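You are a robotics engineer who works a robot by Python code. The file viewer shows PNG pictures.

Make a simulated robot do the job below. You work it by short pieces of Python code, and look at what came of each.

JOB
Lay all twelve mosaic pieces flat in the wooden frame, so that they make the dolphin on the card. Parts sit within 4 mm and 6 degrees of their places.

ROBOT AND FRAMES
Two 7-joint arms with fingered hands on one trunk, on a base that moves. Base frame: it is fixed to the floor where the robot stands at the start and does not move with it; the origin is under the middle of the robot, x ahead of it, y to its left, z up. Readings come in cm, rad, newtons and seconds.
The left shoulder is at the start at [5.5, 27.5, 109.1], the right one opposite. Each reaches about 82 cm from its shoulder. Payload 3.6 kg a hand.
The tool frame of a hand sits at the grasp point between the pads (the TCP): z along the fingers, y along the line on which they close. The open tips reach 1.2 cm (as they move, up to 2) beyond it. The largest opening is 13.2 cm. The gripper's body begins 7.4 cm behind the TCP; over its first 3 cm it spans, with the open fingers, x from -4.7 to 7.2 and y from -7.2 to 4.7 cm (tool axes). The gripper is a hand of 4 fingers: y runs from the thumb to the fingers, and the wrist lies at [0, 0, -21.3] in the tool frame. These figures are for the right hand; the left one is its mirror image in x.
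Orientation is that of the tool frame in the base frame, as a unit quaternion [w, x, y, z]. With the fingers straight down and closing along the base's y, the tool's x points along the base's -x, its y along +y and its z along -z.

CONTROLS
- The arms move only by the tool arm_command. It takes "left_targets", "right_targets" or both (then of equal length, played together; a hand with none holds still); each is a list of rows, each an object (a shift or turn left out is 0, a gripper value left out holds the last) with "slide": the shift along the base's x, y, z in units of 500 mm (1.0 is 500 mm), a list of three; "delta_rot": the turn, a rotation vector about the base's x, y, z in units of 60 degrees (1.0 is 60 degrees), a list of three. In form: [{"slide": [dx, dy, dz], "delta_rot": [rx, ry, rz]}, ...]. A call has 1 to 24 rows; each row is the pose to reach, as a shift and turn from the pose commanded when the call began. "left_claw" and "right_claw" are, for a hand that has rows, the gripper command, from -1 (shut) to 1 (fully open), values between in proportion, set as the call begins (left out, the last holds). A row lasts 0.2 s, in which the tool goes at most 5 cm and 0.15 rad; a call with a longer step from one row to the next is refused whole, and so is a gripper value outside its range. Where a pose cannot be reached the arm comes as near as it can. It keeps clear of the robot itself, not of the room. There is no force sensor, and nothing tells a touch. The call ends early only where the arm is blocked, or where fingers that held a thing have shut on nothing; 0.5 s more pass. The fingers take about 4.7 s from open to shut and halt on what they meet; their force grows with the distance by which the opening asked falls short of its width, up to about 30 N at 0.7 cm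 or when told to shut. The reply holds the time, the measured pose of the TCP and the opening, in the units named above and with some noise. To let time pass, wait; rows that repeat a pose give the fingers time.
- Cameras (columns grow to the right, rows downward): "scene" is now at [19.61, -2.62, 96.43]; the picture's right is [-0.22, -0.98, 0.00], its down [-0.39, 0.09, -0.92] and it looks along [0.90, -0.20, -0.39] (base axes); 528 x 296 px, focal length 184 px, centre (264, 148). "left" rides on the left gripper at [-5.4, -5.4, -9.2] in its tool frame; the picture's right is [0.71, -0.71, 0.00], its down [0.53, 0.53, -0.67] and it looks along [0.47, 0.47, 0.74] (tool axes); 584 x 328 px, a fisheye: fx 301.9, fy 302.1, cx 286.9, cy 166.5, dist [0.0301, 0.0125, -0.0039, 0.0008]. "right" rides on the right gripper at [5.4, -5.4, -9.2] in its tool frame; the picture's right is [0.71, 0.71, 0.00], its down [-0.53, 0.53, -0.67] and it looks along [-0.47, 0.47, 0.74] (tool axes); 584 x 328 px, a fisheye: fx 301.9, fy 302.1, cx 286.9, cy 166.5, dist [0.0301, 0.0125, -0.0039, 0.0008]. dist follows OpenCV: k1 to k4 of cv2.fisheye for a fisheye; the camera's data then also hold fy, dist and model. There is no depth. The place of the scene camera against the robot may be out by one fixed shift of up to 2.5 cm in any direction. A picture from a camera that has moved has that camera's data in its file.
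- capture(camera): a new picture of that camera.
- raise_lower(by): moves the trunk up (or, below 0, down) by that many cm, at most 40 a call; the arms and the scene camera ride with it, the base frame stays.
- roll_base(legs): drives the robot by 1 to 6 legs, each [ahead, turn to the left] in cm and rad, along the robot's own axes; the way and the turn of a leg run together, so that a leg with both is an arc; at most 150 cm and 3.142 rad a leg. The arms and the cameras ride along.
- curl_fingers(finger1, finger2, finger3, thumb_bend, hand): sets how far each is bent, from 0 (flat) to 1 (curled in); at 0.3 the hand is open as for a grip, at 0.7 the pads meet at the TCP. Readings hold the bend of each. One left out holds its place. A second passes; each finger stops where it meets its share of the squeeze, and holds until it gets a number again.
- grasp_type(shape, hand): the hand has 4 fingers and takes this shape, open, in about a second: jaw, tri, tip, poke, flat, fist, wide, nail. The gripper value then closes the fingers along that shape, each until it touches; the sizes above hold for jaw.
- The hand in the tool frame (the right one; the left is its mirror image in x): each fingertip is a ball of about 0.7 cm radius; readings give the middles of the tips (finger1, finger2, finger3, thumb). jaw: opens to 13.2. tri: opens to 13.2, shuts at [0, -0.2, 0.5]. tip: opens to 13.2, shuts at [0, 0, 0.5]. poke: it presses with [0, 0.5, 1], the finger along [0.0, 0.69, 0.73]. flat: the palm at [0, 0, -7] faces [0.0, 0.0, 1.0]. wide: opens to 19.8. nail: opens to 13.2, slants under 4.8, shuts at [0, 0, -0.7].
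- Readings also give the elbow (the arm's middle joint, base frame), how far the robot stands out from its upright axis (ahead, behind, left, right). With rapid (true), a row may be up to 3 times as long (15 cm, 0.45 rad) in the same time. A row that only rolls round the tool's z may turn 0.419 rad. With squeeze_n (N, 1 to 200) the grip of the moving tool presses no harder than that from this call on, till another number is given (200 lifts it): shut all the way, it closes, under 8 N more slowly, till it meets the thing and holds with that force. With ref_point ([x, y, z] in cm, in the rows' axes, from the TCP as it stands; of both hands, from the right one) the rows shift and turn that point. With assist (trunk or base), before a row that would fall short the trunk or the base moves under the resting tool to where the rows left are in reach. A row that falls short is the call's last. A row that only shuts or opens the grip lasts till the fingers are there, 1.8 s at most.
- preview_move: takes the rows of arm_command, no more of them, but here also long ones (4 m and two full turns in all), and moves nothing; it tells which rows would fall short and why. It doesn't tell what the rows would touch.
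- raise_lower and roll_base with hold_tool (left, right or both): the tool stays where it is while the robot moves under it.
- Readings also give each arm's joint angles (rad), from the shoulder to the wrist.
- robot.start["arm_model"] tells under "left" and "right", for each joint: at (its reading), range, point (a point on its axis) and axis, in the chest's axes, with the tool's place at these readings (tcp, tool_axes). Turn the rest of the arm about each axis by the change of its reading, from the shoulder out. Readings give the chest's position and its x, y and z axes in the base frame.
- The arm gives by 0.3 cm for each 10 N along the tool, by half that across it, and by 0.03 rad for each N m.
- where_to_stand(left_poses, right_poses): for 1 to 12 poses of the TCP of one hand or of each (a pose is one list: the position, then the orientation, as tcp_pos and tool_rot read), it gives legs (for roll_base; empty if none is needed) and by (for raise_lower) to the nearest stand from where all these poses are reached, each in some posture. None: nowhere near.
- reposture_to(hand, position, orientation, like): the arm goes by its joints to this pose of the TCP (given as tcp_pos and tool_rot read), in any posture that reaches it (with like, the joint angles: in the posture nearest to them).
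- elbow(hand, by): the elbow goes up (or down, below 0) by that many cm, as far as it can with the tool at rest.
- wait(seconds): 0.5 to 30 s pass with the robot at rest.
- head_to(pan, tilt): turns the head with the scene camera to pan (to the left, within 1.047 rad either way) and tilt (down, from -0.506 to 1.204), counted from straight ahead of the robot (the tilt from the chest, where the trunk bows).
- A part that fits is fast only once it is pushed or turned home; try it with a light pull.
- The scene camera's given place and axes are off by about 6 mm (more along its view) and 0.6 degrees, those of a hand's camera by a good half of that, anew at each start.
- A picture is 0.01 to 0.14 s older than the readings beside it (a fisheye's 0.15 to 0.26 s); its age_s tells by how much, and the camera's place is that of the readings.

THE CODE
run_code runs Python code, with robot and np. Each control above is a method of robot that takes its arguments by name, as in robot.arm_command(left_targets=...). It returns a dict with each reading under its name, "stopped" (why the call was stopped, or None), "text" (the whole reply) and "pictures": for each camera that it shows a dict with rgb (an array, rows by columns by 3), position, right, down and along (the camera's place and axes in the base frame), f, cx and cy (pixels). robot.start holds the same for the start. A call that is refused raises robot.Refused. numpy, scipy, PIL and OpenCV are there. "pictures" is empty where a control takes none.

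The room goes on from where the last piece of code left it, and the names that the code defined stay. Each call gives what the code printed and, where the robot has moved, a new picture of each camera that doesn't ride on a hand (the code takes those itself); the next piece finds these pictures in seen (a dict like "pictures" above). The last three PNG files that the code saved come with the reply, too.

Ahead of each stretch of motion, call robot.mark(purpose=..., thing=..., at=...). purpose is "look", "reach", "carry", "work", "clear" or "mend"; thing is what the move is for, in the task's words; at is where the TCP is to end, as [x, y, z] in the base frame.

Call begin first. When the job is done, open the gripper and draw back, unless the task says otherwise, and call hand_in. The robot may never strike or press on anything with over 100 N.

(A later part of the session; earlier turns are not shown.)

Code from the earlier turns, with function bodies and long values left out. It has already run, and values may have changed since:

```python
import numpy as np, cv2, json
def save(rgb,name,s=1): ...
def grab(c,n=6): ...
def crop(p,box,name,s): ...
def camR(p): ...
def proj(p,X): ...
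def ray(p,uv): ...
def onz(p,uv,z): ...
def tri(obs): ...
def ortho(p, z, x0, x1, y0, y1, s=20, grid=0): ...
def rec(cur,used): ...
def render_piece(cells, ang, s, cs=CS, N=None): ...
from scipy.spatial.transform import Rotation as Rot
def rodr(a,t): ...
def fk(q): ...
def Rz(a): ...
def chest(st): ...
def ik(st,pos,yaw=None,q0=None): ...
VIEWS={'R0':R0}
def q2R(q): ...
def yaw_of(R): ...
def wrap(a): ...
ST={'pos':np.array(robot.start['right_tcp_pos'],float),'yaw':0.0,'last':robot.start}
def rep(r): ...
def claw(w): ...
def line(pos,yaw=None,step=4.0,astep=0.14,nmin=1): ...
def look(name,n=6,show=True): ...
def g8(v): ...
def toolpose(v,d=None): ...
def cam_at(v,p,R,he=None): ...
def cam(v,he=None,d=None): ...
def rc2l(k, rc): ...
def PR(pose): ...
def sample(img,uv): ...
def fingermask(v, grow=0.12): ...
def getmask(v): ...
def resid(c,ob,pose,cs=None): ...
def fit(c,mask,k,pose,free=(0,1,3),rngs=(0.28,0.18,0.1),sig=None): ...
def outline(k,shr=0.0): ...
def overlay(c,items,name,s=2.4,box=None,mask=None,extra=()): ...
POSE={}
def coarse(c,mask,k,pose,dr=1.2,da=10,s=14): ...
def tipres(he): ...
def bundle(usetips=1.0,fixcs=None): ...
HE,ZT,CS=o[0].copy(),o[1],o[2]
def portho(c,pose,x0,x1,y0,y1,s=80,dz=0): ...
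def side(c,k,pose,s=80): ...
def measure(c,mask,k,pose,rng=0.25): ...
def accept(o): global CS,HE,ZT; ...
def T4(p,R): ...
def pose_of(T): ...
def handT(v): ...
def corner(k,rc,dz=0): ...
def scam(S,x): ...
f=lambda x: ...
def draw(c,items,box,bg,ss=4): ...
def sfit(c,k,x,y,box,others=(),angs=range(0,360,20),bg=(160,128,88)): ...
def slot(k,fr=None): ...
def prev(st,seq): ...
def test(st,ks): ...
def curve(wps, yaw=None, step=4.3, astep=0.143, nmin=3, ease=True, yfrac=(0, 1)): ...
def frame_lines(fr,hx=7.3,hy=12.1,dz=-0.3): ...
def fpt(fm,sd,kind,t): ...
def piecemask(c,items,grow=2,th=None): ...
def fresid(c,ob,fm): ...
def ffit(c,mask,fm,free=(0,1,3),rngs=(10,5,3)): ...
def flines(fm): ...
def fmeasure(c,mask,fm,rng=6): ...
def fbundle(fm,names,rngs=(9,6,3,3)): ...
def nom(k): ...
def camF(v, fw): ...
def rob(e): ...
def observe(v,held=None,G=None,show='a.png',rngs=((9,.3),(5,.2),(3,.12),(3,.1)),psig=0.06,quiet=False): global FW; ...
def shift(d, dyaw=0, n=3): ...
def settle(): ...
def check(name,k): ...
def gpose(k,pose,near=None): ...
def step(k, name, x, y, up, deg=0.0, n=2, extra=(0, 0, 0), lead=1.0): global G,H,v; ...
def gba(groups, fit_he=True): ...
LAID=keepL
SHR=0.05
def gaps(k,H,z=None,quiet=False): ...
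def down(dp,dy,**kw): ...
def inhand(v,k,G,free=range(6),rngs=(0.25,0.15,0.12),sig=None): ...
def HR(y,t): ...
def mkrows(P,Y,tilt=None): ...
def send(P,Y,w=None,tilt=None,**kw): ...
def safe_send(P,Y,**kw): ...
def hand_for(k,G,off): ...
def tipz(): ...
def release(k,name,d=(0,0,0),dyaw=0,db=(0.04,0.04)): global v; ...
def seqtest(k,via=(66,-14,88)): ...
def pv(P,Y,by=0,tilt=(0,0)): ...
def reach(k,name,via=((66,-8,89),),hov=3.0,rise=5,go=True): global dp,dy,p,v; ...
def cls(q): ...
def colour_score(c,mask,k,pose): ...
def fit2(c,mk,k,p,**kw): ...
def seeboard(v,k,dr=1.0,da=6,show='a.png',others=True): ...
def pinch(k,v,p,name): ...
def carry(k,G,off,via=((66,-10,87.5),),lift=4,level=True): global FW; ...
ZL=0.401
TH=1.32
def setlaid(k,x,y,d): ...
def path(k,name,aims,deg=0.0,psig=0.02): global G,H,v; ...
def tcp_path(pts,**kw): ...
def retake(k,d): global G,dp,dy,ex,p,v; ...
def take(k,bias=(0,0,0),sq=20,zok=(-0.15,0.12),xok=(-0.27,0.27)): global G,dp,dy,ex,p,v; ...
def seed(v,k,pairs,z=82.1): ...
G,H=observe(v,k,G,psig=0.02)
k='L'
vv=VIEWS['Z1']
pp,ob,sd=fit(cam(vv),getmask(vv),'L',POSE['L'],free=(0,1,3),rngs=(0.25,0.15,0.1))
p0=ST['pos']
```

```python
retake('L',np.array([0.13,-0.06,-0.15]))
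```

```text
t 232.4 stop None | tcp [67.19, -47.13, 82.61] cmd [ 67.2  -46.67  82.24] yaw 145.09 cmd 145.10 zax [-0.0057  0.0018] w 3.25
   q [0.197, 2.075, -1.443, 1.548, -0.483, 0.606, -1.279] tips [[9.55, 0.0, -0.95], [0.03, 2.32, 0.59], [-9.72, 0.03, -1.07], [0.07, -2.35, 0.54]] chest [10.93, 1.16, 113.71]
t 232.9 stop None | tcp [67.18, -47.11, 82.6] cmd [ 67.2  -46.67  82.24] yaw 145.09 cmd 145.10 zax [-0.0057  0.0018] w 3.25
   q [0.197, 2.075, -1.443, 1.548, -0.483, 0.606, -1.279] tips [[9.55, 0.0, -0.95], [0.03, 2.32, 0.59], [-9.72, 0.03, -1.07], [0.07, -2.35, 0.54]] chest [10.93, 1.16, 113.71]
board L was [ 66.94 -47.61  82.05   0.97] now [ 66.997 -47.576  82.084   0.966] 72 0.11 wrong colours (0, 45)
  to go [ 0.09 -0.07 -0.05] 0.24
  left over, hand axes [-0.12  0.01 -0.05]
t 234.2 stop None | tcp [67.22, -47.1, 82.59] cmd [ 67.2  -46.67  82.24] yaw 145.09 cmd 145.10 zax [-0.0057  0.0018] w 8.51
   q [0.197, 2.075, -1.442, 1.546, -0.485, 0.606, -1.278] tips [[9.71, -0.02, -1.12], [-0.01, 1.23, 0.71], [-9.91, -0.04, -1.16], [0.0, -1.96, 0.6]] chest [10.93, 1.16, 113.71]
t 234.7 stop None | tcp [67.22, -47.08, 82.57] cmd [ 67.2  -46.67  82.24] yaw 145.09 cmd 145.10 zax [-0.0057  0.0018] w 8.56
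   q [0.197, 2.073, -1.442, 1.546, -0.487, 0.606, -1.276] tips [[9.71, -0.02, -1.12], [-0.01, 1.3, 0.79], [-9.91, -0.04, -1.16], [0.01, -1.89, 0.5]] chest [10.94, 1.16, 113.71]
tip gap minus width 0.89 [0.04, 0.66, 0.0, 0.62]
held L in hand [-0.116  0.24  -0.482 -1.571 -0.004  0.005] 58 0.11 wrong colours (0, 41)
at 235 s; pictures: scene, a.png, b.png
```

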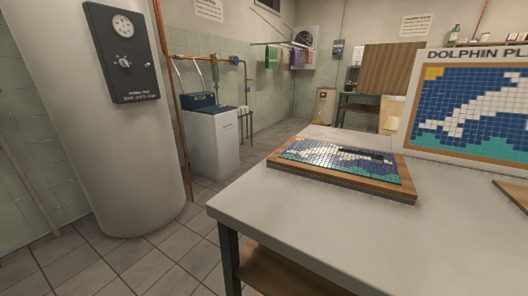

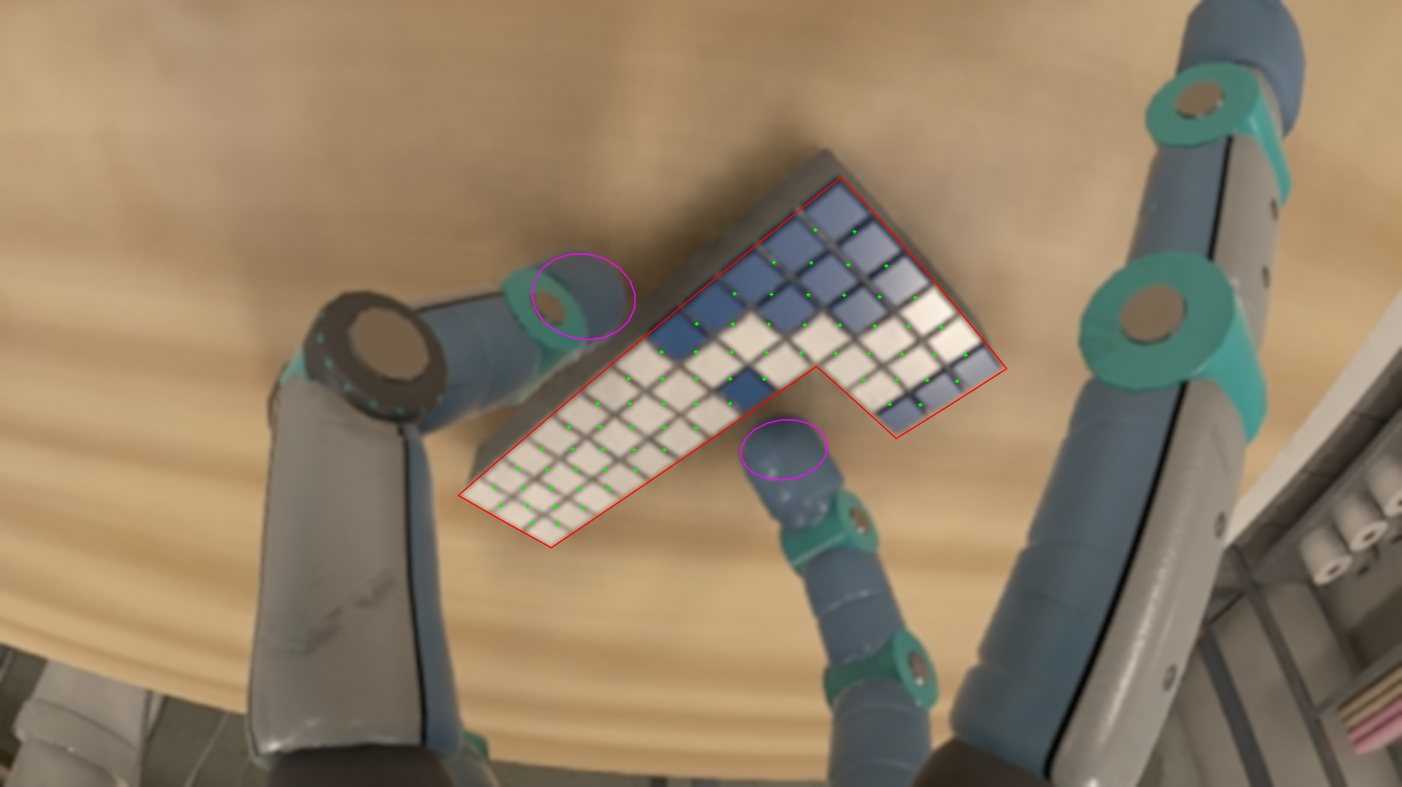

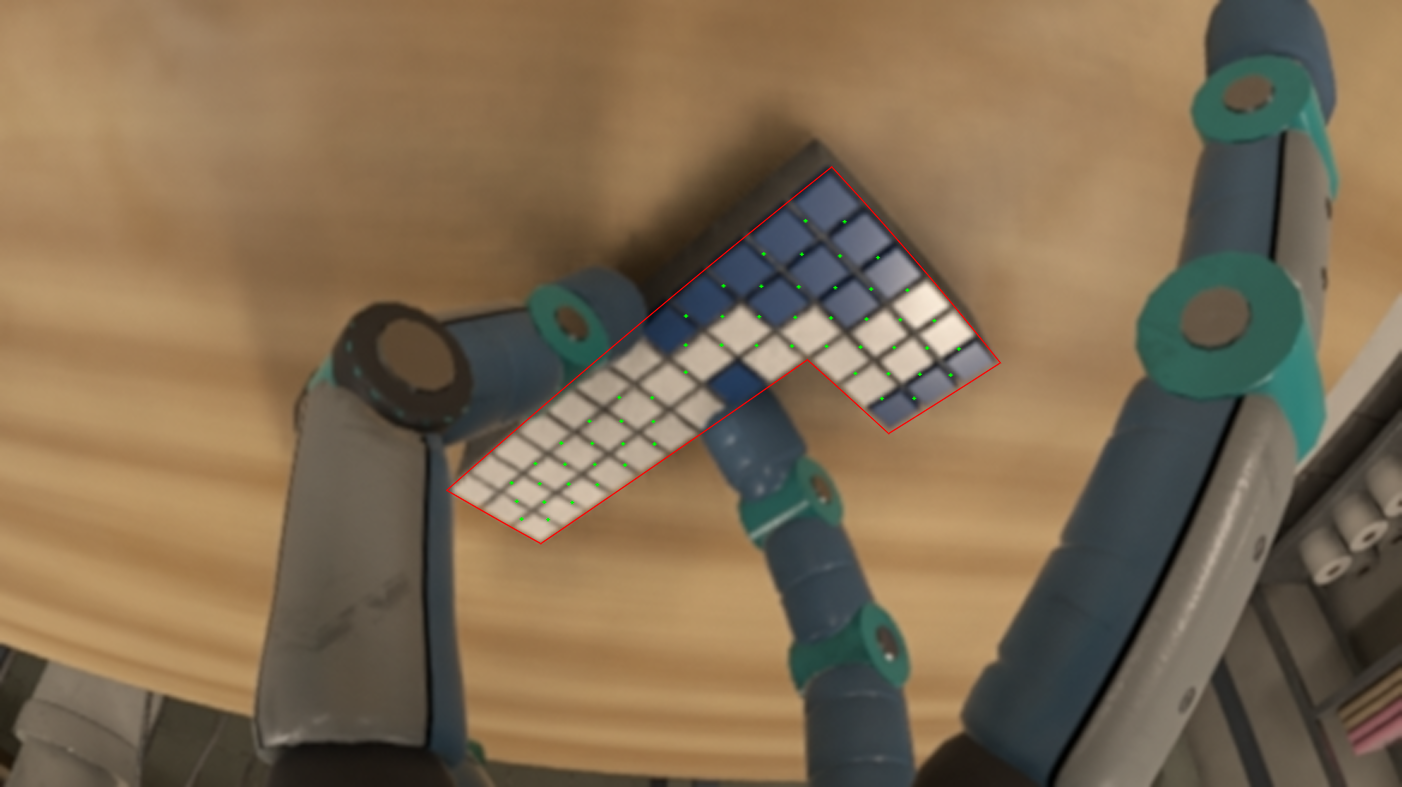

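```python
r=carry('L',G,[-0.05,-0.07,1.75],via=((68,-22,87),),level=False)
FW=np.array([69.1,16.35,82.05,0.036,0,0]); v=look('L4',show=False); G,H=observe(v,k,G,psig=0.02); gaps(k,H); tipz()
```

```text
17 [[0.0, 0.0, 0.5], [0.0, 0.06, 1.37], [0.08, 2.34, 3.08], [0.22, 6.81, 4.01]]
t 238.8 stop None | tcp [72.77, 10.93, 84.72] cmd [72.7  11.4  84.53] yaw 92.11 cmd 92.16 zax [-0.0028 -0.0001] w 8.56
   q [0.932, 0.827, -0.707, 1.358, -1.984, 1.698, 1.22] tips [[9.71, -0.02, -1.12], [-0.01, 1.3, 0.79], [-9.91, -0.04, -1.16], [0.01, -1.89, 0.5]] chest [11.02, 1.12, 113.86]
t 239.3 stop None | tcp [72.77, 10.91, 84.73] cmd [72.7  11.4  84.53] yaw 92.27 cmd 92.16 zax [-0.0028 -0.0001] w 8.56
   q [0.93, 0.829, -0.705, 1.36, -1.984, 1.698, 1.22] tips [[9.71, -0.02, -1.12], [-0.01, 1.3, 0.79], [-9.91, -0.04, -1.16], [0.01, -1.89, 0.5]] chest [11.01, 1.12, 113.86]
held L in hand [-0.122  0.267 -0.502 -1.564 -0.037 -0.021] 61 0.18 wrong colours (3, 41)
frame [69.193 16.348 82.081  0.034  0.001 -0.   ] sd [0.009 0.005 0.005 0.001] edges 67 rms 0.15
  laid I off mm 0.7 0.9 deg -0.21 n 7 rms 0.35
  laid T off mm -0.9 0.6 deg -0.10 n 36 rms 0.23
  laid W off mm -1.3 1.3 deg 0.32 n 64 rms 0.17
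  laid X off mm 1.0 1.8 deg 0.09 n 22 rms 0.07
  laid F off mm -0.9 1.2 deg -0.54 n 32 rms 0.09
  laid N off mm -0.2 1.2 deg -0.89 n 37 rms 0.13
  laid Z off mm -1.3 0.4 deg -0.02 n 37 rms 0.08
  laid V off mm 0.2 -0.7 deg 0.10 n 61 rms 0.17
  laid U off mm -0.6 1.3 deg 0.08 n 30 rms 0.10
  HELD L off mm 0.0 -1.6 up 17.5 deg 0.72 tilt 1.16 -1.93
  tcp in frame [ 3.39  -5.553  2.655  1.576 -0.001  0.003]
  gaps L {'far': {'Y': 0.8, 'V': 0.3}, 'near': {'F': 1.5, 'Z': 2.4, 'U': 2.4}, 'left': {'Y': 3.5, 'Z': 2.8}, 'right': {'V': 0.1}}
  tips in frame [[3.47, -15.26, 3.79], [2.09, -5.55, 1.87], [3.38, 4.36, 3.8], [5.28, -5.55, 2.15]]
at 239 s; pictures: scene, a.png
```

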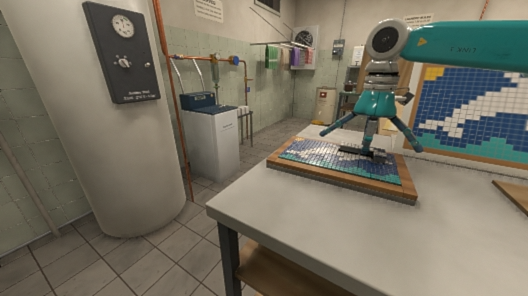

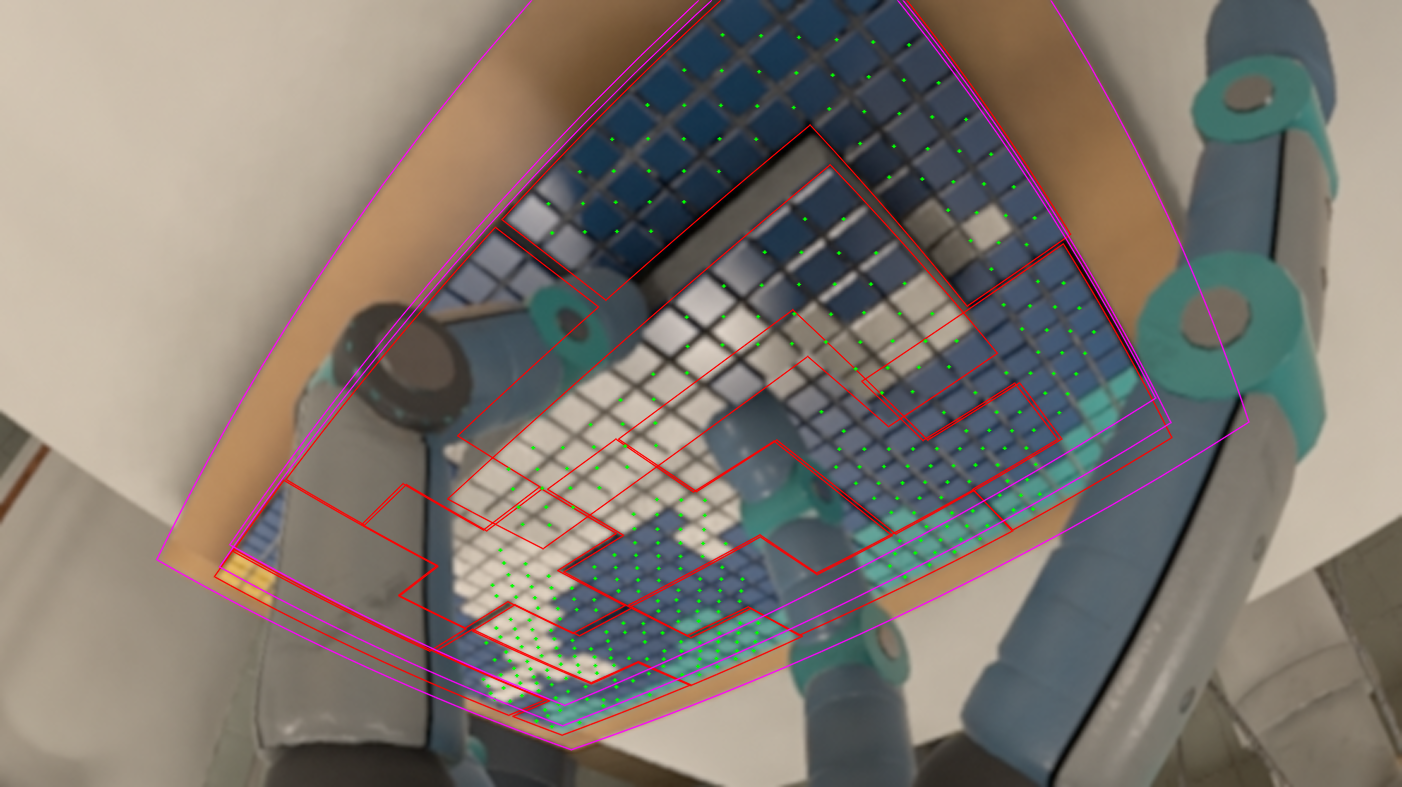

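```python
path(k,'L5',[(-0.4,-0.6,16.8),(-0.7,0.1,16.1)],deg=-0.05,psig=0.02)
```

```text
t 239.9 stop None | tcp [72.62, 11.23, 84.69] cmd [72.62 11.56 84.39] yaw 91.46 cmd 91.39 zax [-0.0043  0.0014] w 8.56
   q [0.932, 0.824, -0.707, 1.358, -1.988, 1.698, 1.237] tips [[9.71, -0.02, -1.12], [-0.01, 1.3, 0.79], [-9.91, -0.04, -1.16], [0.01, -1.89, 0.5]] chest [11.01, 1.13, 113.86]
t 240.4 stop None | tcp [72.61, 11.24, 84.69] cmd [72.62 11.56 84.39] yaw 91.46 cmd 91.39 zax [-0.0043  0.0014] w 8.56
   q [0.932, 0.822, -0.707, 1.358, -1.988, 1.698, 1.237] tips [[9.71, -0.02, -1.12], [-0.01, 1.3, 0.79], [-9.91, -0.04, -1.16], [0.01, -1.89, 0.5]] chest [11.01, 1.12, 113.86]
held L in hand [-0.122  0.266 -0.501 -1.563 -0.036 -0.021] 61 0.2 wrong colours (3, 41)
frame [69.112 16.544 82.111  0.038  0.003 -0.001] sd [0.003 0.005 0.004 0.   ] edges 120 rms 0.14
  laid I off mm 0.8 0.9 deg -0.26 n 8 rms 0.12
  laid T off mm -0.6 0.9 deg -0.04 n 42 rms 0.34
  laid W off mm -1.0 1.5 deg 0.37 n 62 rms 0.21
  laid X off mm 1.2 1.9 deg 0.06 n 25 rms 0.06
  laid F off mm -0.7 1.2 deg -0.55 n 31 rms 0.10
  laid N off mm -0.0 1.4 deg -0.95 n 39 rms 0.19
  laid Z off mm -1.2 0.5 deg 0.01 n 37 rms 0.10
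  laid V off mm 0.3 -0.8 deg -0.02 n 60 rms 0.18
  laid U off mm -0.6 1.3 deg -0.01 n 27 rms 0.11
  HELD L off mm -0.9 -0.2 up 16.9 deg -0.29 tilt 1.11 -1.81
  tcp in frame [ 3.296 -5.426  2.591  1.558 -0.001  0.005]
asked mm [-0.7  1.7 -1.4] -0.77 got [-1.   1.3 -0.6] -1.01
  gaps L {'far': {'Y': 1.5, 'V': 1.8}, 'near': {'F': 1.2, 'Z': 1.6, 'U': 0.9}, 'left': {'Y': 2.4, 'Z': 1.4}, 'right': {'V': 1.8}}
  tips in frame [[3.2, -15.13, 3.72], [1.99, -5.4, 1.81], [3.47, 4.48, 3.74], [5.18, -5.46, 2.08]]
at 240 s; pictures: scene, a.png
```

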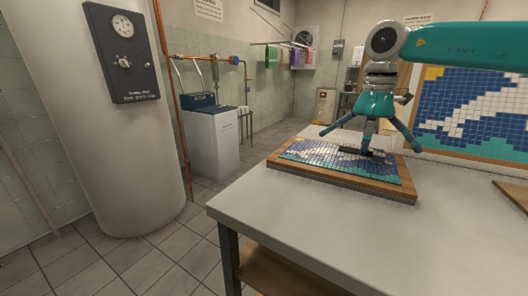

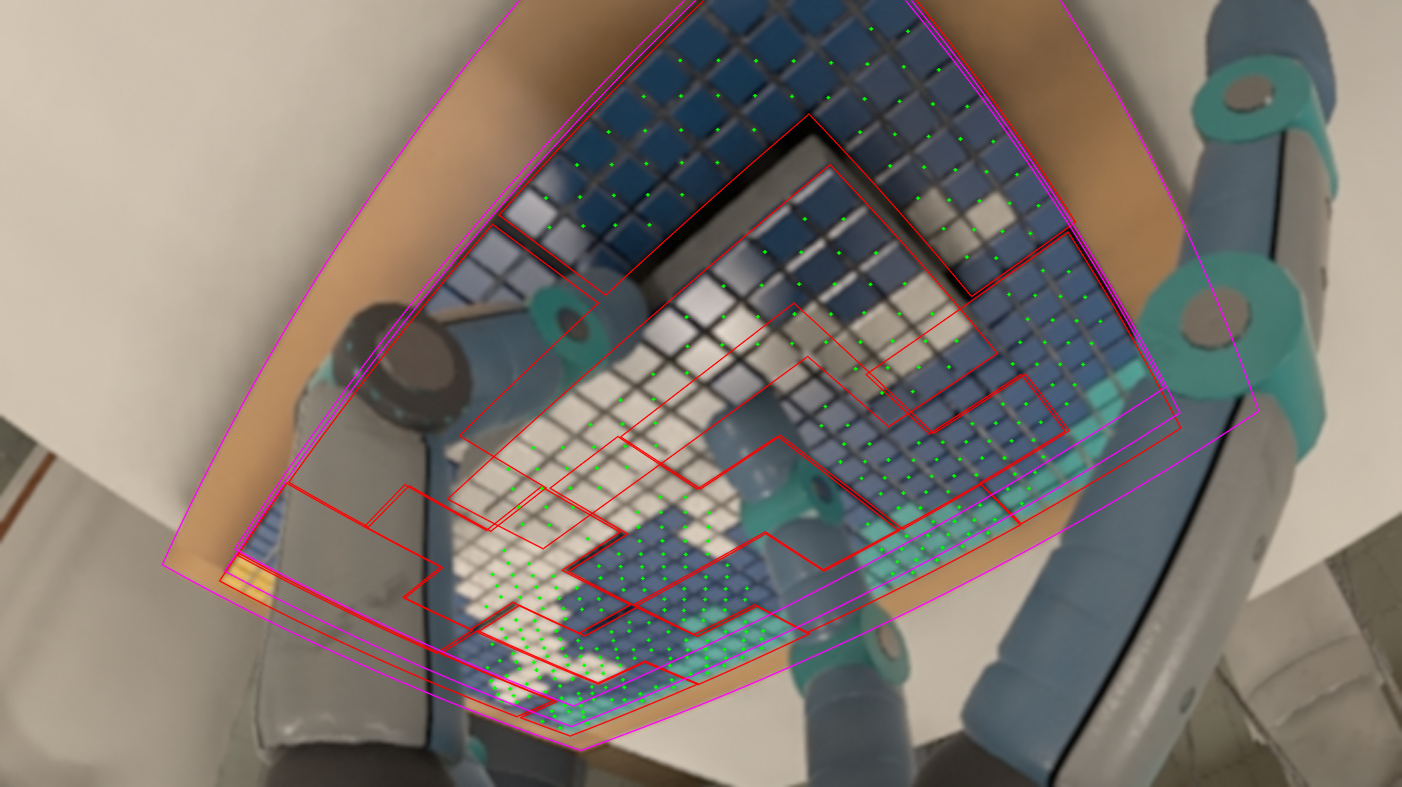

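```python
path(k,'L6',[(-0.6,-0.1,14.8),(-0.4,0.0,12.8),(-0.3,0.1,11.2),(-0.3,0.1,10.1)],deg=-0.2,psig=0.02)
```

```text
t 241.7 stop None | tcp [72.75, 11.26, 84.01] cmd [72.69 11.6  83.71] yaw 91.46 cmd 91.47 zax [-0.0057 -0.0001] w 8.6
   q [0.927, 0.817, -0.712, 1.346, -1.993, 1.684, 1.23] tips [[9.71, -0.02, -1.12], [-0.01, 1.3, 0.79], [-9.91, -0.04, -1.16], [-0.01, -2.08, 0.56]] chest [11.01, 1.12, 113.86]
t 242.2 stop None | tcp [72.74, 11.26, 83.98] cmd [72.69 11.6  83.71] yaw 91.46 cmd 91.47 zax [-0.0028 -0.    ] w 8.62
   q [0.925, 0.817, -0.712, 1.347, -1.995, 1.684, 1.232] tips [[9.71, -0.02, -1.12], [0.01, 1.11, 0.62], [-9.91, -0.04, -1.16], [-0.01, -2.08, 0.56]] chest [11.01, 1.12, 113.86]
held L in hand [-0.122  0.084 -0.535 -1.57   0.1   -0.069] 61 0.17 wrong colours (5, 41)
frame [69.198 16.539 82.005  0.038  0.001 -0.001] sd [0.003 0.005 0.004 0.   ] edges 116 rms 0.15
  laid I off mm 0.8 0.9 deg -0.30 n 8 rms 0.11
  laid T off mm -0.6 0.9 deg 0.09 n 39 rms 0.26
  laid W off mm -1.0 1.6 deg 0.31 n 61 rms 0.15
  laid X off mm 1.3 2.0 deg -0.01 n 33 rms 0.08
  laid F off mm -0.7 1.3 deg -0.60 n 36 rms 0.09
  laid N off mm -0.0 1.5 deg -1.01 n 38 rms 0.14
  laid Z off mm -1.3 0.6 deg 0.05 n 41 rms 0.08
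  laid V off mm 0.3 -0.8 deg -0.04 n 57 rms 0.17
  laid U off mm -0.6 1.4 deg -0.08 n 24 rms 0.09
  HELD L off mm 1.3 -0.1 up 10.4 deg -0.70 tilt 3.96 5.89
  tcp in frame [ 3.341 -5.408  1.977  1.558 -0.001  0.003]
asked mm [ 0.6  0.3 -6.8] 0.09 got [ 2.3  0.2 -6.5] -0.41
  gaps L {'far': {'Y': 0.5, 'V': 1.3}, 'near': {'F': 2.2, 'Z': 2.1, 'U': 1.2}, 'left': {'Y': 1.7, 'Z': 0.5}, 'right': {'V': 2.6}}
  tips in frame [[3.24, -15.12, 3.11], [2.23, -5.4, 1.36], [3.51, 4.5, 3.13], [5.42, -5.42, 1.41]]
at 242 s; pictures: scene, a.png
```

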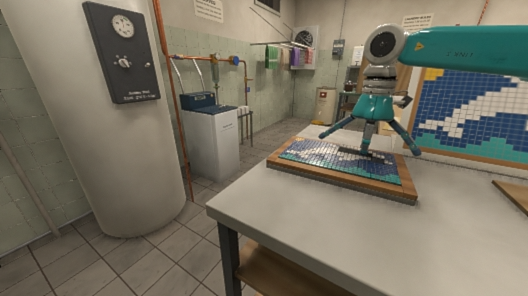

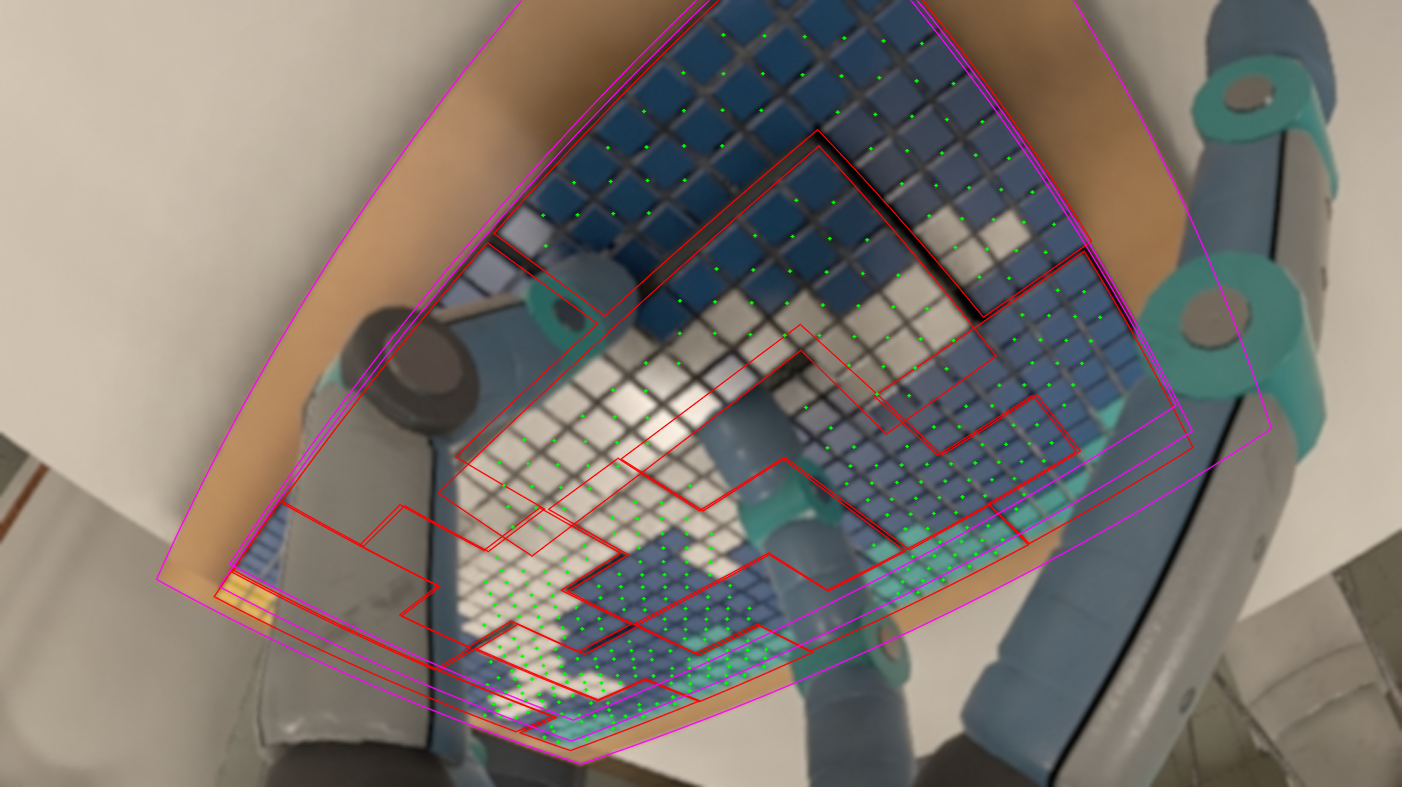

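```python
p_,R_=PR(H)
for rc in [(1,5),(2,5),(1,7),(2,6),(2,7),(1,9),(3,9),(3,8),(2,8)]:
    q=R_@(rc2l('L',rc)*CS+[0,0,-TH])+p_; q0=rc2l('L',rc)*CS+nom('L')[:3]; print(rc,np.round((q-q0)*10,1))
import cv2
def z2(a,x0,y0,x1,y1,s=7): return cv2.resize((255*(np.clip(a[y0:y1,x0:x1],0,255)/255)**0.7).astype(np.uint8),None,fx=s,fy=s,interpolation=cv2.INTER_CUBIC)
from PIL import Image
vv=grab('right',12)
Image.fromarray(z2(vv['rgb'],165,45,435,255,5)).save('b.png'); Image.fromarray(z2(VIEWS['L5']['rgb'],165,45,435,255,5)).save('c.png')
sc=grab('scene',12); Image.fromarray(z2(sc['rgb'],315,115,405,175,14)).save('d.png')
print(ST['last']['right_bend'],VIEWS['L5']['rd']['right_bend'])
```

```text
(1, 5) [ 0.8  0.5 -0.7]
(2, 5) [0.9 0.7 1.8]
(1, 7) [-0.   0.7 -3.9]
(2, 6) [0.5 0.8 0.2]
(2, 7) [ 0.1  0.9 -1.5]
(1, 9) [-0.8  0.8 -7.2]
(3, 9) [-0.5  1.2 -2.2]
(3, 8) [-0.1  1.1 -0.6]
(2, 8) [-0.2  0.9 -3.1]
[0.04, 0.67, 0.0, 0.63] [0.04, 0.66, 0.0, 0.62]
at 242 s; pictures: b.png, c.png, d.png
```

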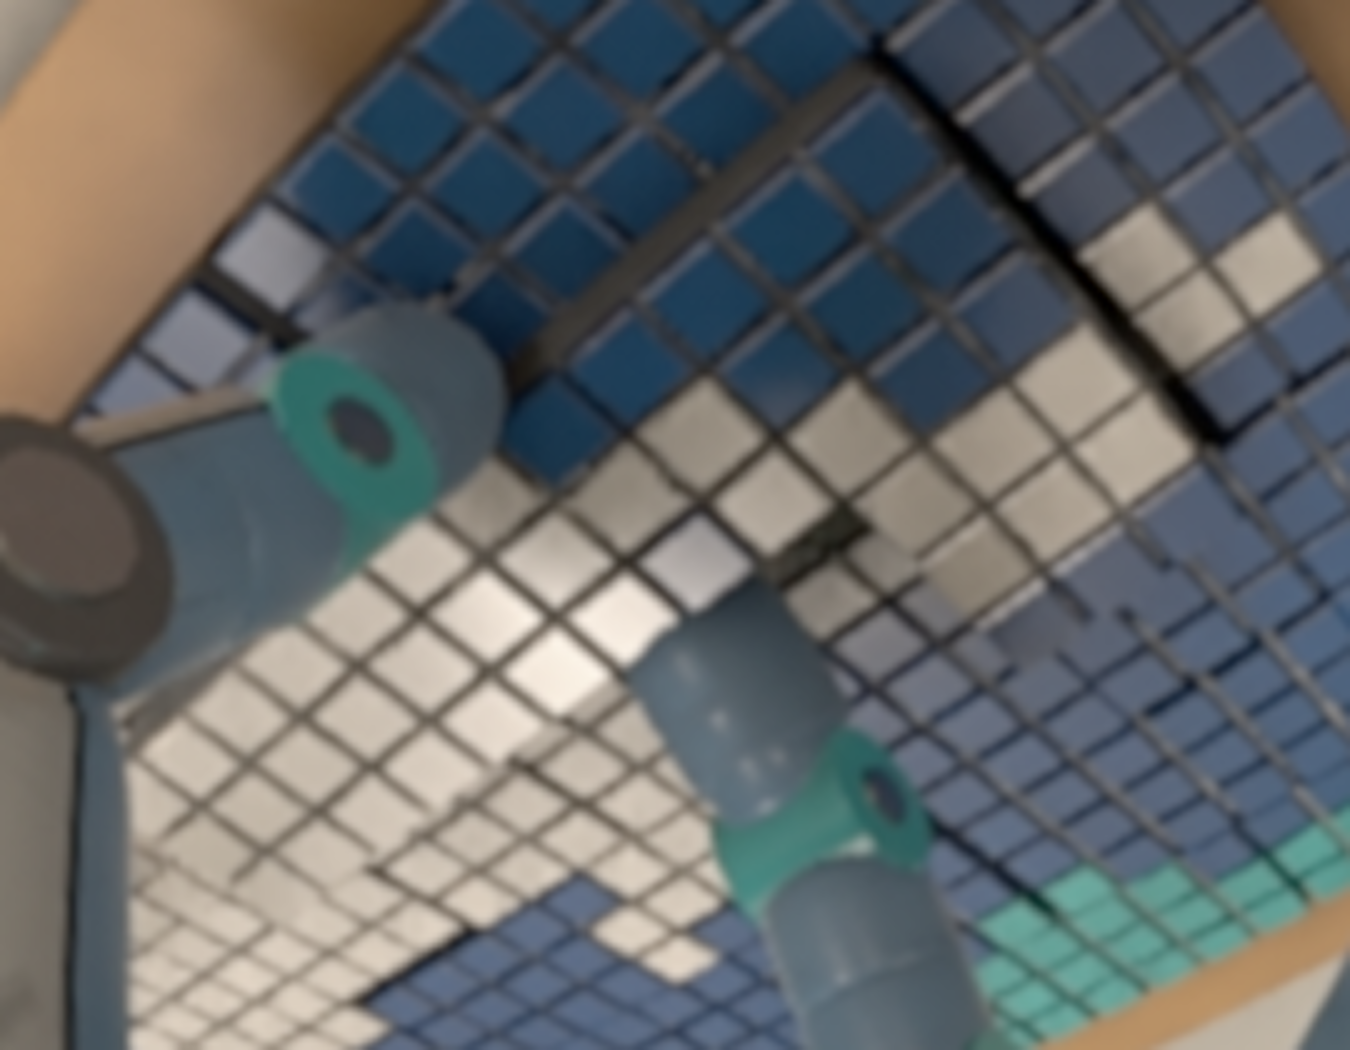

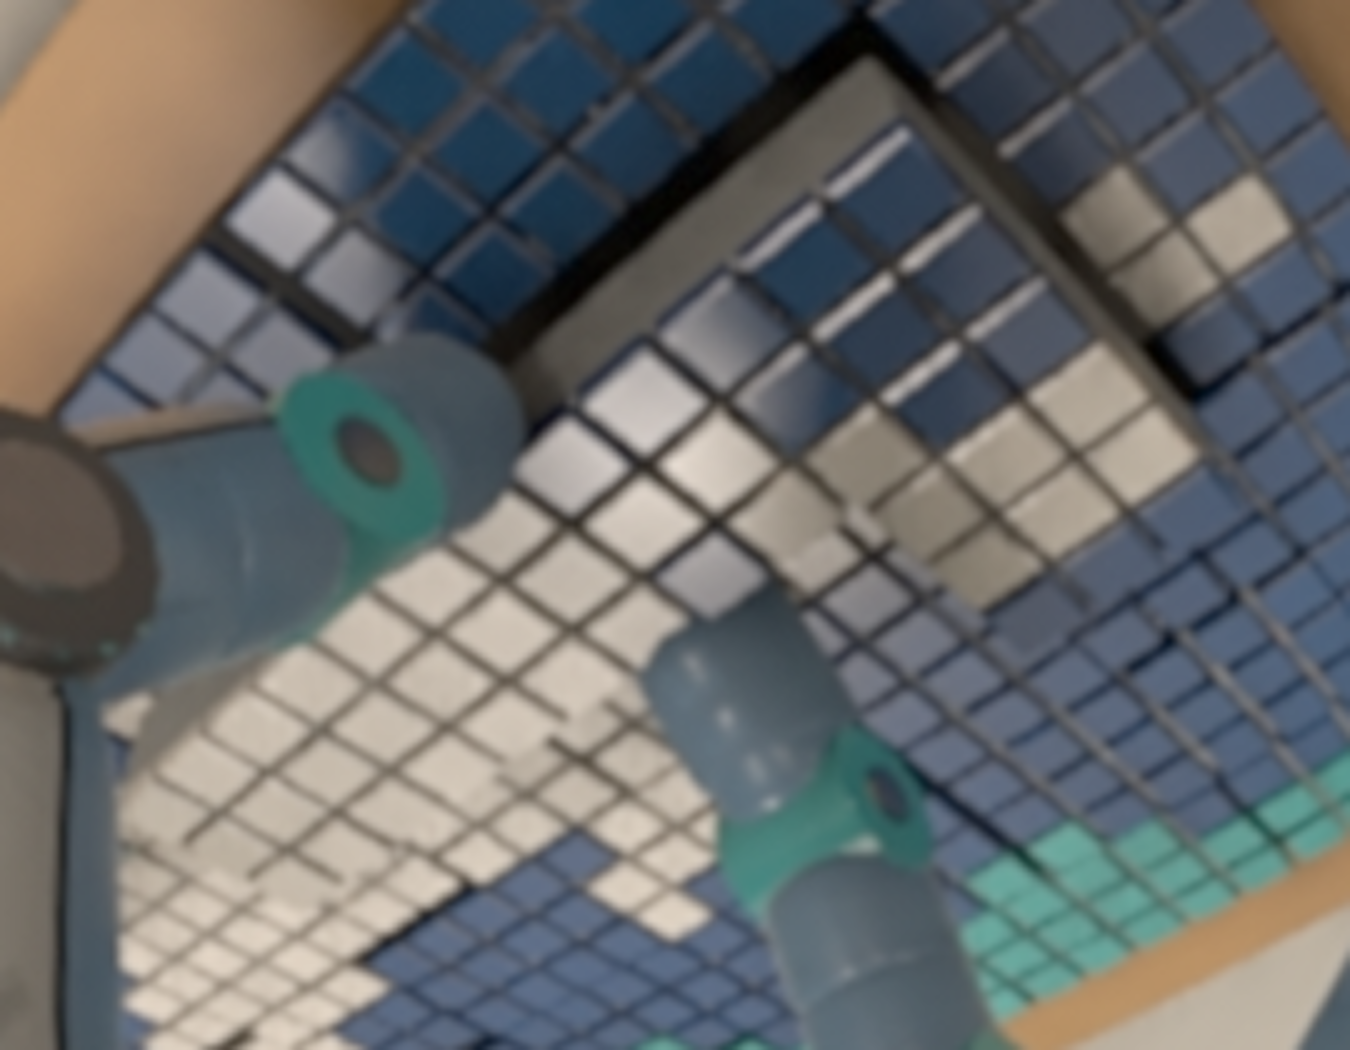

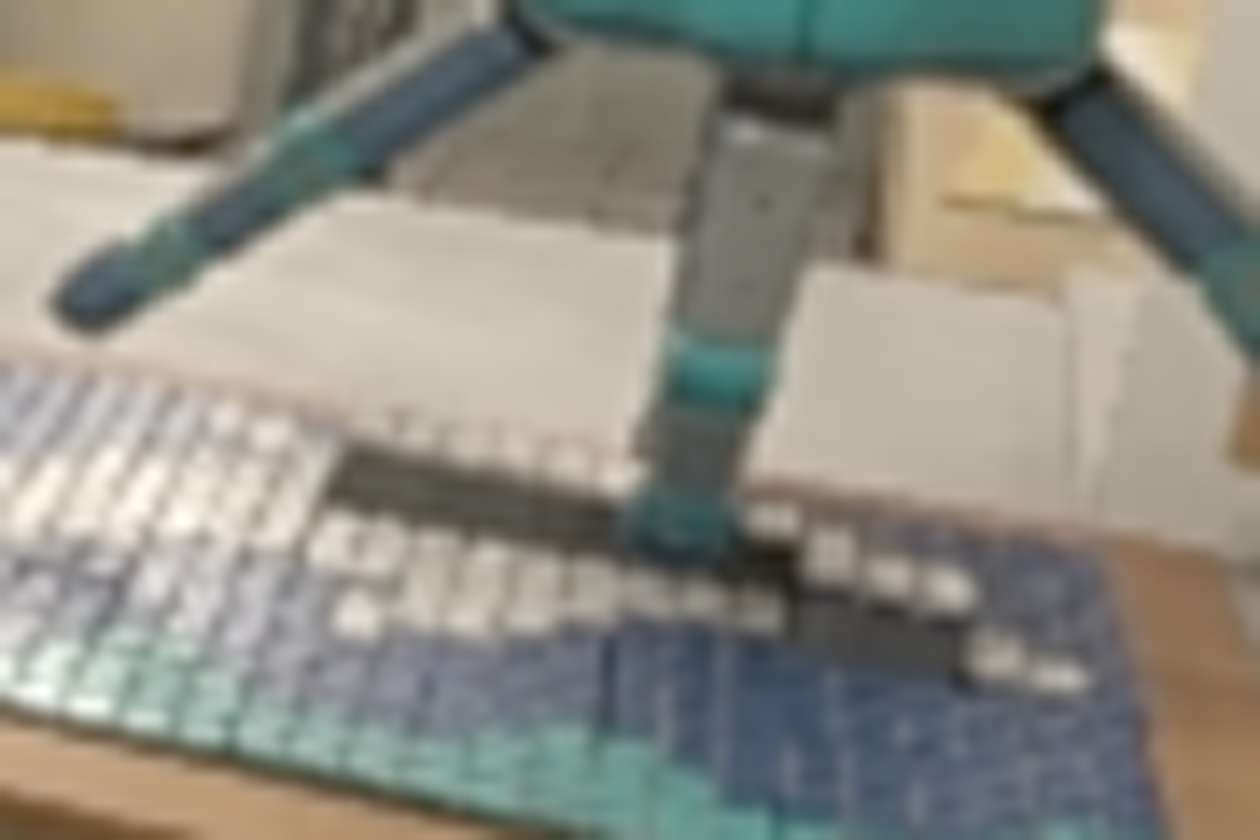

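```python
path(k,'L7',[(1.0,-0.4,9.6),(0.8,-0.6,8.6)],deg=-0.45,psig=0.02)
p_,R_=PR(H)
for rc in [(1,5),(2,5),(1,9),(3,9),(3,8),(2,8)]:
    q=R_@(rc2l('L',rc)*CS+[0,0,-TH])+p_; q0=rc2l('L',rc)*CS+nom('L')[:3]; print(rc,np.round((q-q0)*10,1))
```

```text
t 242.9 stop None | tcp [72.68, 11.07, 83.91] cmd [72.63 11.55 83.53] yaw 91.86 cmd 91.72 zax [-0.0028 -0.    ] w 8.58
   q [0.927, 0.817, -0.714, 1.344, -1.993, 1.682, 1.222] tips [[9.71, -0.02, -1.12], [0.01, 1.15, 0.63], [-9.91, -0.04, -1.16], [-0.04, -1.87, 0.52]] chest [10.98, 1.11, 113.87]
t 243.4 stop None | tcp [72.67, 11.07, 83.92] cmd [72.63 11.55 83.53] yaw 91.86 cmd 91.72 zax [-0.0028 -0.    ] w 8.6
   q [0.927, 0.817, -0.714, 1.344, -1.993, 1.682, 1.222] tips [[9.71, -0.02, -1.12], [0.01, 1.15, 0.63], [-9.91, -0.04, -1.16], [0.01, -2.01, 0.67]] chest [10.98, 1.11, 113.86]
held L in hand [-0.131  0.233 -0.518 -1.563 -0.002 -0.084] 63 0.17 wrong colours (3, 42)
frame [69.119 16.346 82.018  0.034  0.002 -0.002] sd [0.009 0.005 0.005 0.001] edges 62 rms 0.20
  laid I off mm 0.7 0.8 deg -0.19 n 8 rms 0.12
  laid T off mm -0.6 0.9 deg 0.20 n 34 rms 0.26
  laid W off mm -1.1 1.5 deg 0.37 n 57 rms 0.23
  laid X off mm 1.2 1.9 deg 0.02 n 26 rms 0.15
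  laid F off mm -0.7 1.3 deg -0.52 n 34 rms 0.12
  laid N off mm -0.0 1.4 deg -0.98 n 37 rms 0.15
  laid Z off mm -1.4 0.6 deg 0.14 n 45 rms 0.09
  laid V off mm 0.3 -0.6 deg 0.04 n 56 rms 0.18
  laid U off mm -0.6 1.4 deg -0.03 n 26 rms 0.07
  HELD L off mm 0.2 0.0 up 9.9 deg 0.37 tilt 4.73 0.16
  tcp in frame [ 3.376 -5.388  1.905  1.57  -0.002  0.005]
asked mm [-0.5 -0.5 -1.8] 0.25 got [-1.1  0.1 -0.5] 1.07
  gaps L {'far': {'Y': 1.0, 'V': 0.9}, 'near': {'F': 1.4, 'Z': 2.5, 'U': 1.9}, 'left': {'Y': 1.4, 'Z': 0.6}, 'right': {'V': 2.7}}
  tips in frame [[3.39, -15.1, 3.04], [2.22, -5.4, 1.28], [3.43, 4.52, 3.05], [5.38, -5.4, 1.22]]
(1, 5) [-0.2  1.   1.2]
(2, 5) [-0.2  0.9  1.3]
(1, 9) [ 0.4  1.3 -6.7]
(3, 9) [ 0.4  1.  -6.6]
(3, 8) [ 0.3  0.9 -4.6]
(2, 8) [ 0.3  1.1 -4.6]
at 243 s; pictures: scene, a.png
```

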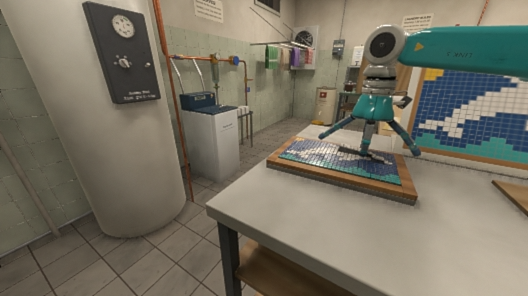

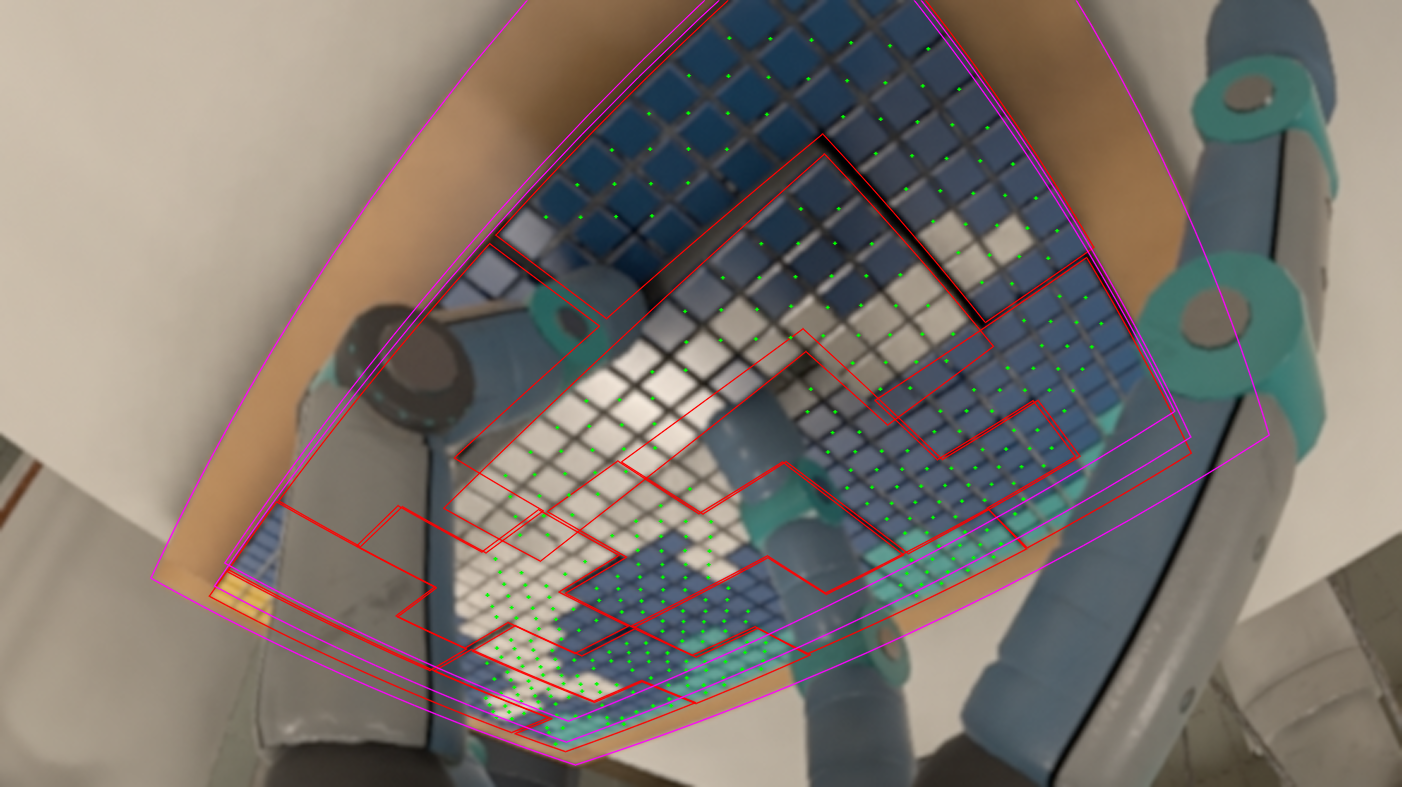

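```python
P,Y=shift(np.array([-0.01,0.02,-0.06]),np.radians(-0.2),3)
Rn=HR(Y[-1],np.array([0,0.07]))@HR(ST['yaw'],ST['tilt']).T; rv=Rot.from_matrix(Rn).as_rotvec(); print(rv); assert rv[0]<-0.05
safe_send(P,Y,tilt=(0,0.07)); settle()
v=look('L8',show=False); G,H=observe(v,k,G,psig=0.02); gaps(k,H); tipz()
p_,R_=PR(H)
for rc in [(1,5),(2,5),(1,9),(3,9),(3,8),(2,8)]:
    q=R_@(rc2l('L',rc)*CS+[0,0,-TH])+p_; q0=rc2l('L',rc)*CS+nom('L')[:3]; print(rc,np.round((q-q0)*10,1))
```

```text
[-0.06997193 -0.00198347 -0.00348923]
t 244.5 stop None | tcp [72.72, 11.26, 83.94] cmd [72.62 11.57 83.47] yaw 91.46 cmd 91.52 zax [ 0.0036 -0.0621] w 8.57
   q [0.963, 0.791, -0.749, 1.306, -2.012, 1.726, 1.234] tips [[9.71, -0.02, -1.12], [0.01, 1.15, 0.63], [-9.91, -0.04, -1.16], [0.0, -2.01, 0.62]] chest [10.99, 1.12, 113.87]
t 245.0 stop None | tcp [72.71, 11.25, 83.93] cmd [72.62 11.57 83.47] yaw 91.46 cmd 91.52 zax [ 0.0022 -0.0636] w 8.57
   q [0.963, 0.791, -0.749, 1.304, -2.012, 1.726, 1.234] tips [[9.71, -0.02, -1.12], [0.01, 1.15, 0.63], [-9.91, -0.04, -1.16], [0.0, -2.01, 0.62]] chest [10.98, 1.11, 113.86]
held L in hand [-0.138  0.158 -0.542 -1.566  0.027 -0.124] 62 0.18 wrong colours (3, 41)
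frame [69.206 16.441 82.036  0.036 -0.    -0.001] sd [0.003 0.005 0.004 0.   ] edges 103 rms 0.10
  laid I off mm 0.8 0.9 deg -0.23 n 8 rms 0.15
  laid T off mm -0.6 1.0 deg 0.08 n 37 rms 0.24
  laid W off mm -1.0 1.7 deg 0.34 n 60 rms 0.18
  laid X off mm 1.2 1.9 deg -0.09 n 32 rms 0.11
  laid F off mm -0.7 1.3 deg -0.54 n 36 rms 0.11
  laid N off mm -0.1 1.5 deg -1.06 n 38 rms 0.07
  laid Z off mm -1.7 0.5 deg 0.08 n 45 rms 0.10
  laid V off mm 0.2 -0.8 deg 0.01 n 57 rms 0.10
  laid U off mm -0.7 1.4 deg 0.06 n 27 rms 0.06
  HELD L off mm 0.4 0.4 up 9.6 deg -0.37 tilt 3.50 1.49
  tcp in frame [ 3.316 -5.314  1.892  1.56  -0.064  0.001]
  gaps L {'far': {'Y': 0.8, 'V': 1.1}, 'near': {'F': 2.0, 'Z': 2.6, 'U': 1.4}, 'left': {'Y': 1.4, 'Z': 0.2}, 'right': {'V': 2.9}}
  tips in frame [[3.23, -14.93, 3.63], [2.17, -5.35, 1.26], [3.46, 4.65, 2.42], [5.33, -5.37, 1.27]]
(1, 5) [ 0.4  1.  -0.7]
(2, 5) [ 0.4  1.1 -0. ]
(1, 9) [-0.3  1.1 -6.5]
(3, 9) [-0.3  1.4 -5.2]
(3, 8) [-0.1  1.4 -3.8]
(2, 8) [-0.1  1.2 -4.4]
at 245 s; pictures: scene, a.png
```

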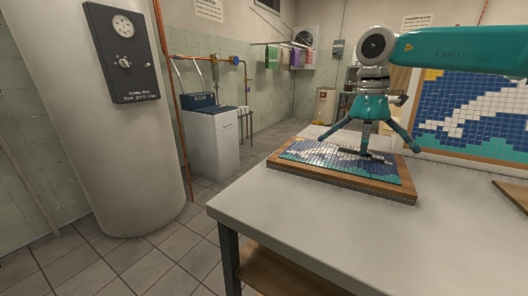

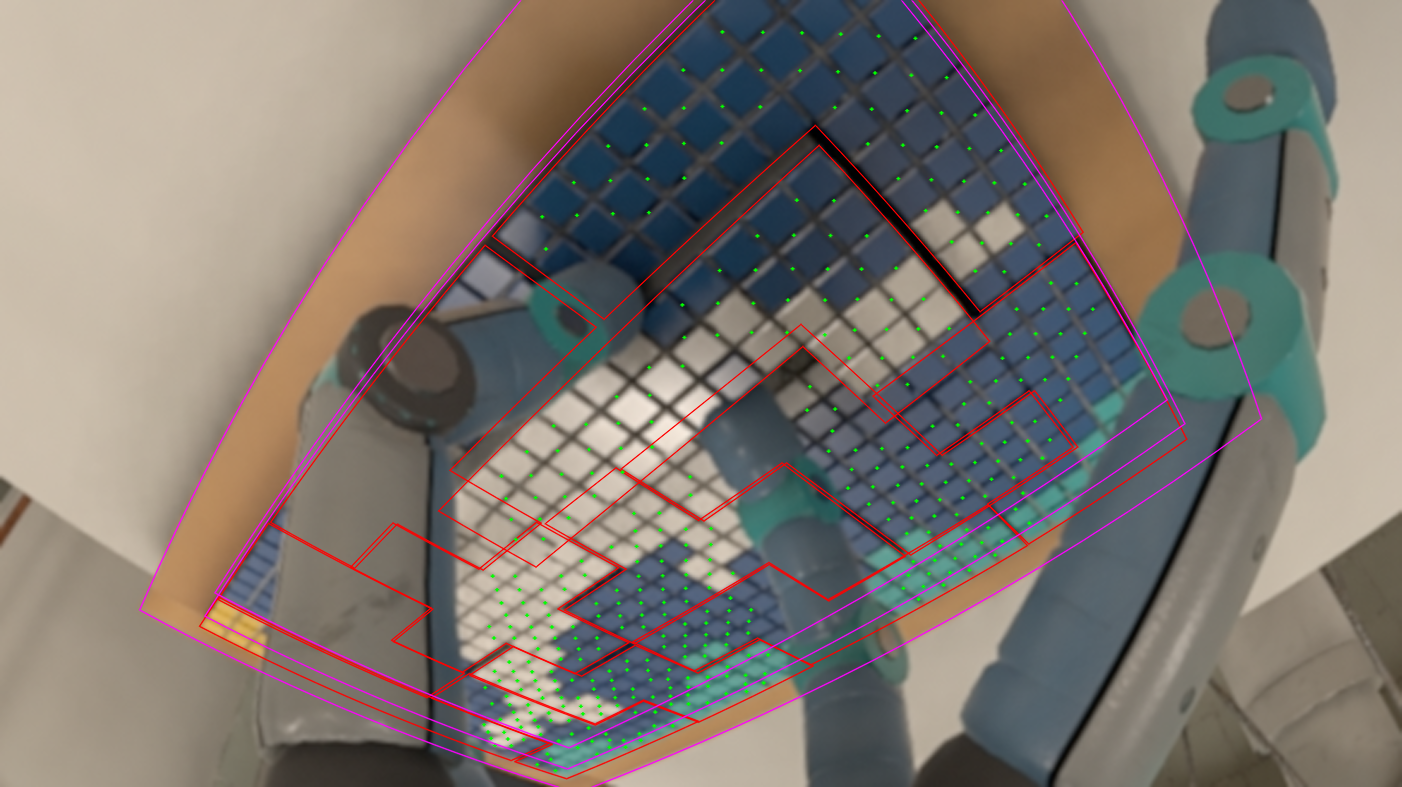

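```python
vv=grab('right',16); x0,y0,x1,y1=170,160,260,240; s=12
im=z2(vv['rgb'],x0,y0,x1,y1,s); Image.fromarray(im).save('b.png'); im=im.copy()
c=camF(v,v['fw'])
def poly(kk,pose,rcs,z,col):
    p_,R_=PR(pose); X=np.array([R_@(rc2l(kk,rc)*CS+[0,0,z])+p_ for rc in rcs]); X=np.concatenate([np.linspace(a,b,8) for a,b in zip(X[:-1],X[1:])])
    u=(proj(c,X)-[x0,y0]+0.5)*s; cv2.polylines(im,[u.astype(np.int32)],False,col,1)
e_=0.05/2.4
poly('L',H,[(1+e_,7),(1+e_,5+e_),(2-e_,5+e_),(2-e_,7)],0,(255,0,0)); poly('L',H,[(1+e_,7),(1+e_,5+e_),(2-e_,5+e_),(2-e_,7)],-TH,(0,255,0))
poly('Y',LAID['Y'],[(1-e_,7),(1-e_,5-e_),(2-e_,5-e_)],0,(0,0,255))
Image.fromarray(im).save('c.png')
sc=grab('scene',24); Image.fromarray(z2(sc['rgb'],325,130,400,175,16)).save('d.png'); print(TH,ZL,SHR)
```

```text
1.32 0.401 0.05
at 245 s; pictures: b.png, c.png, d.png
```

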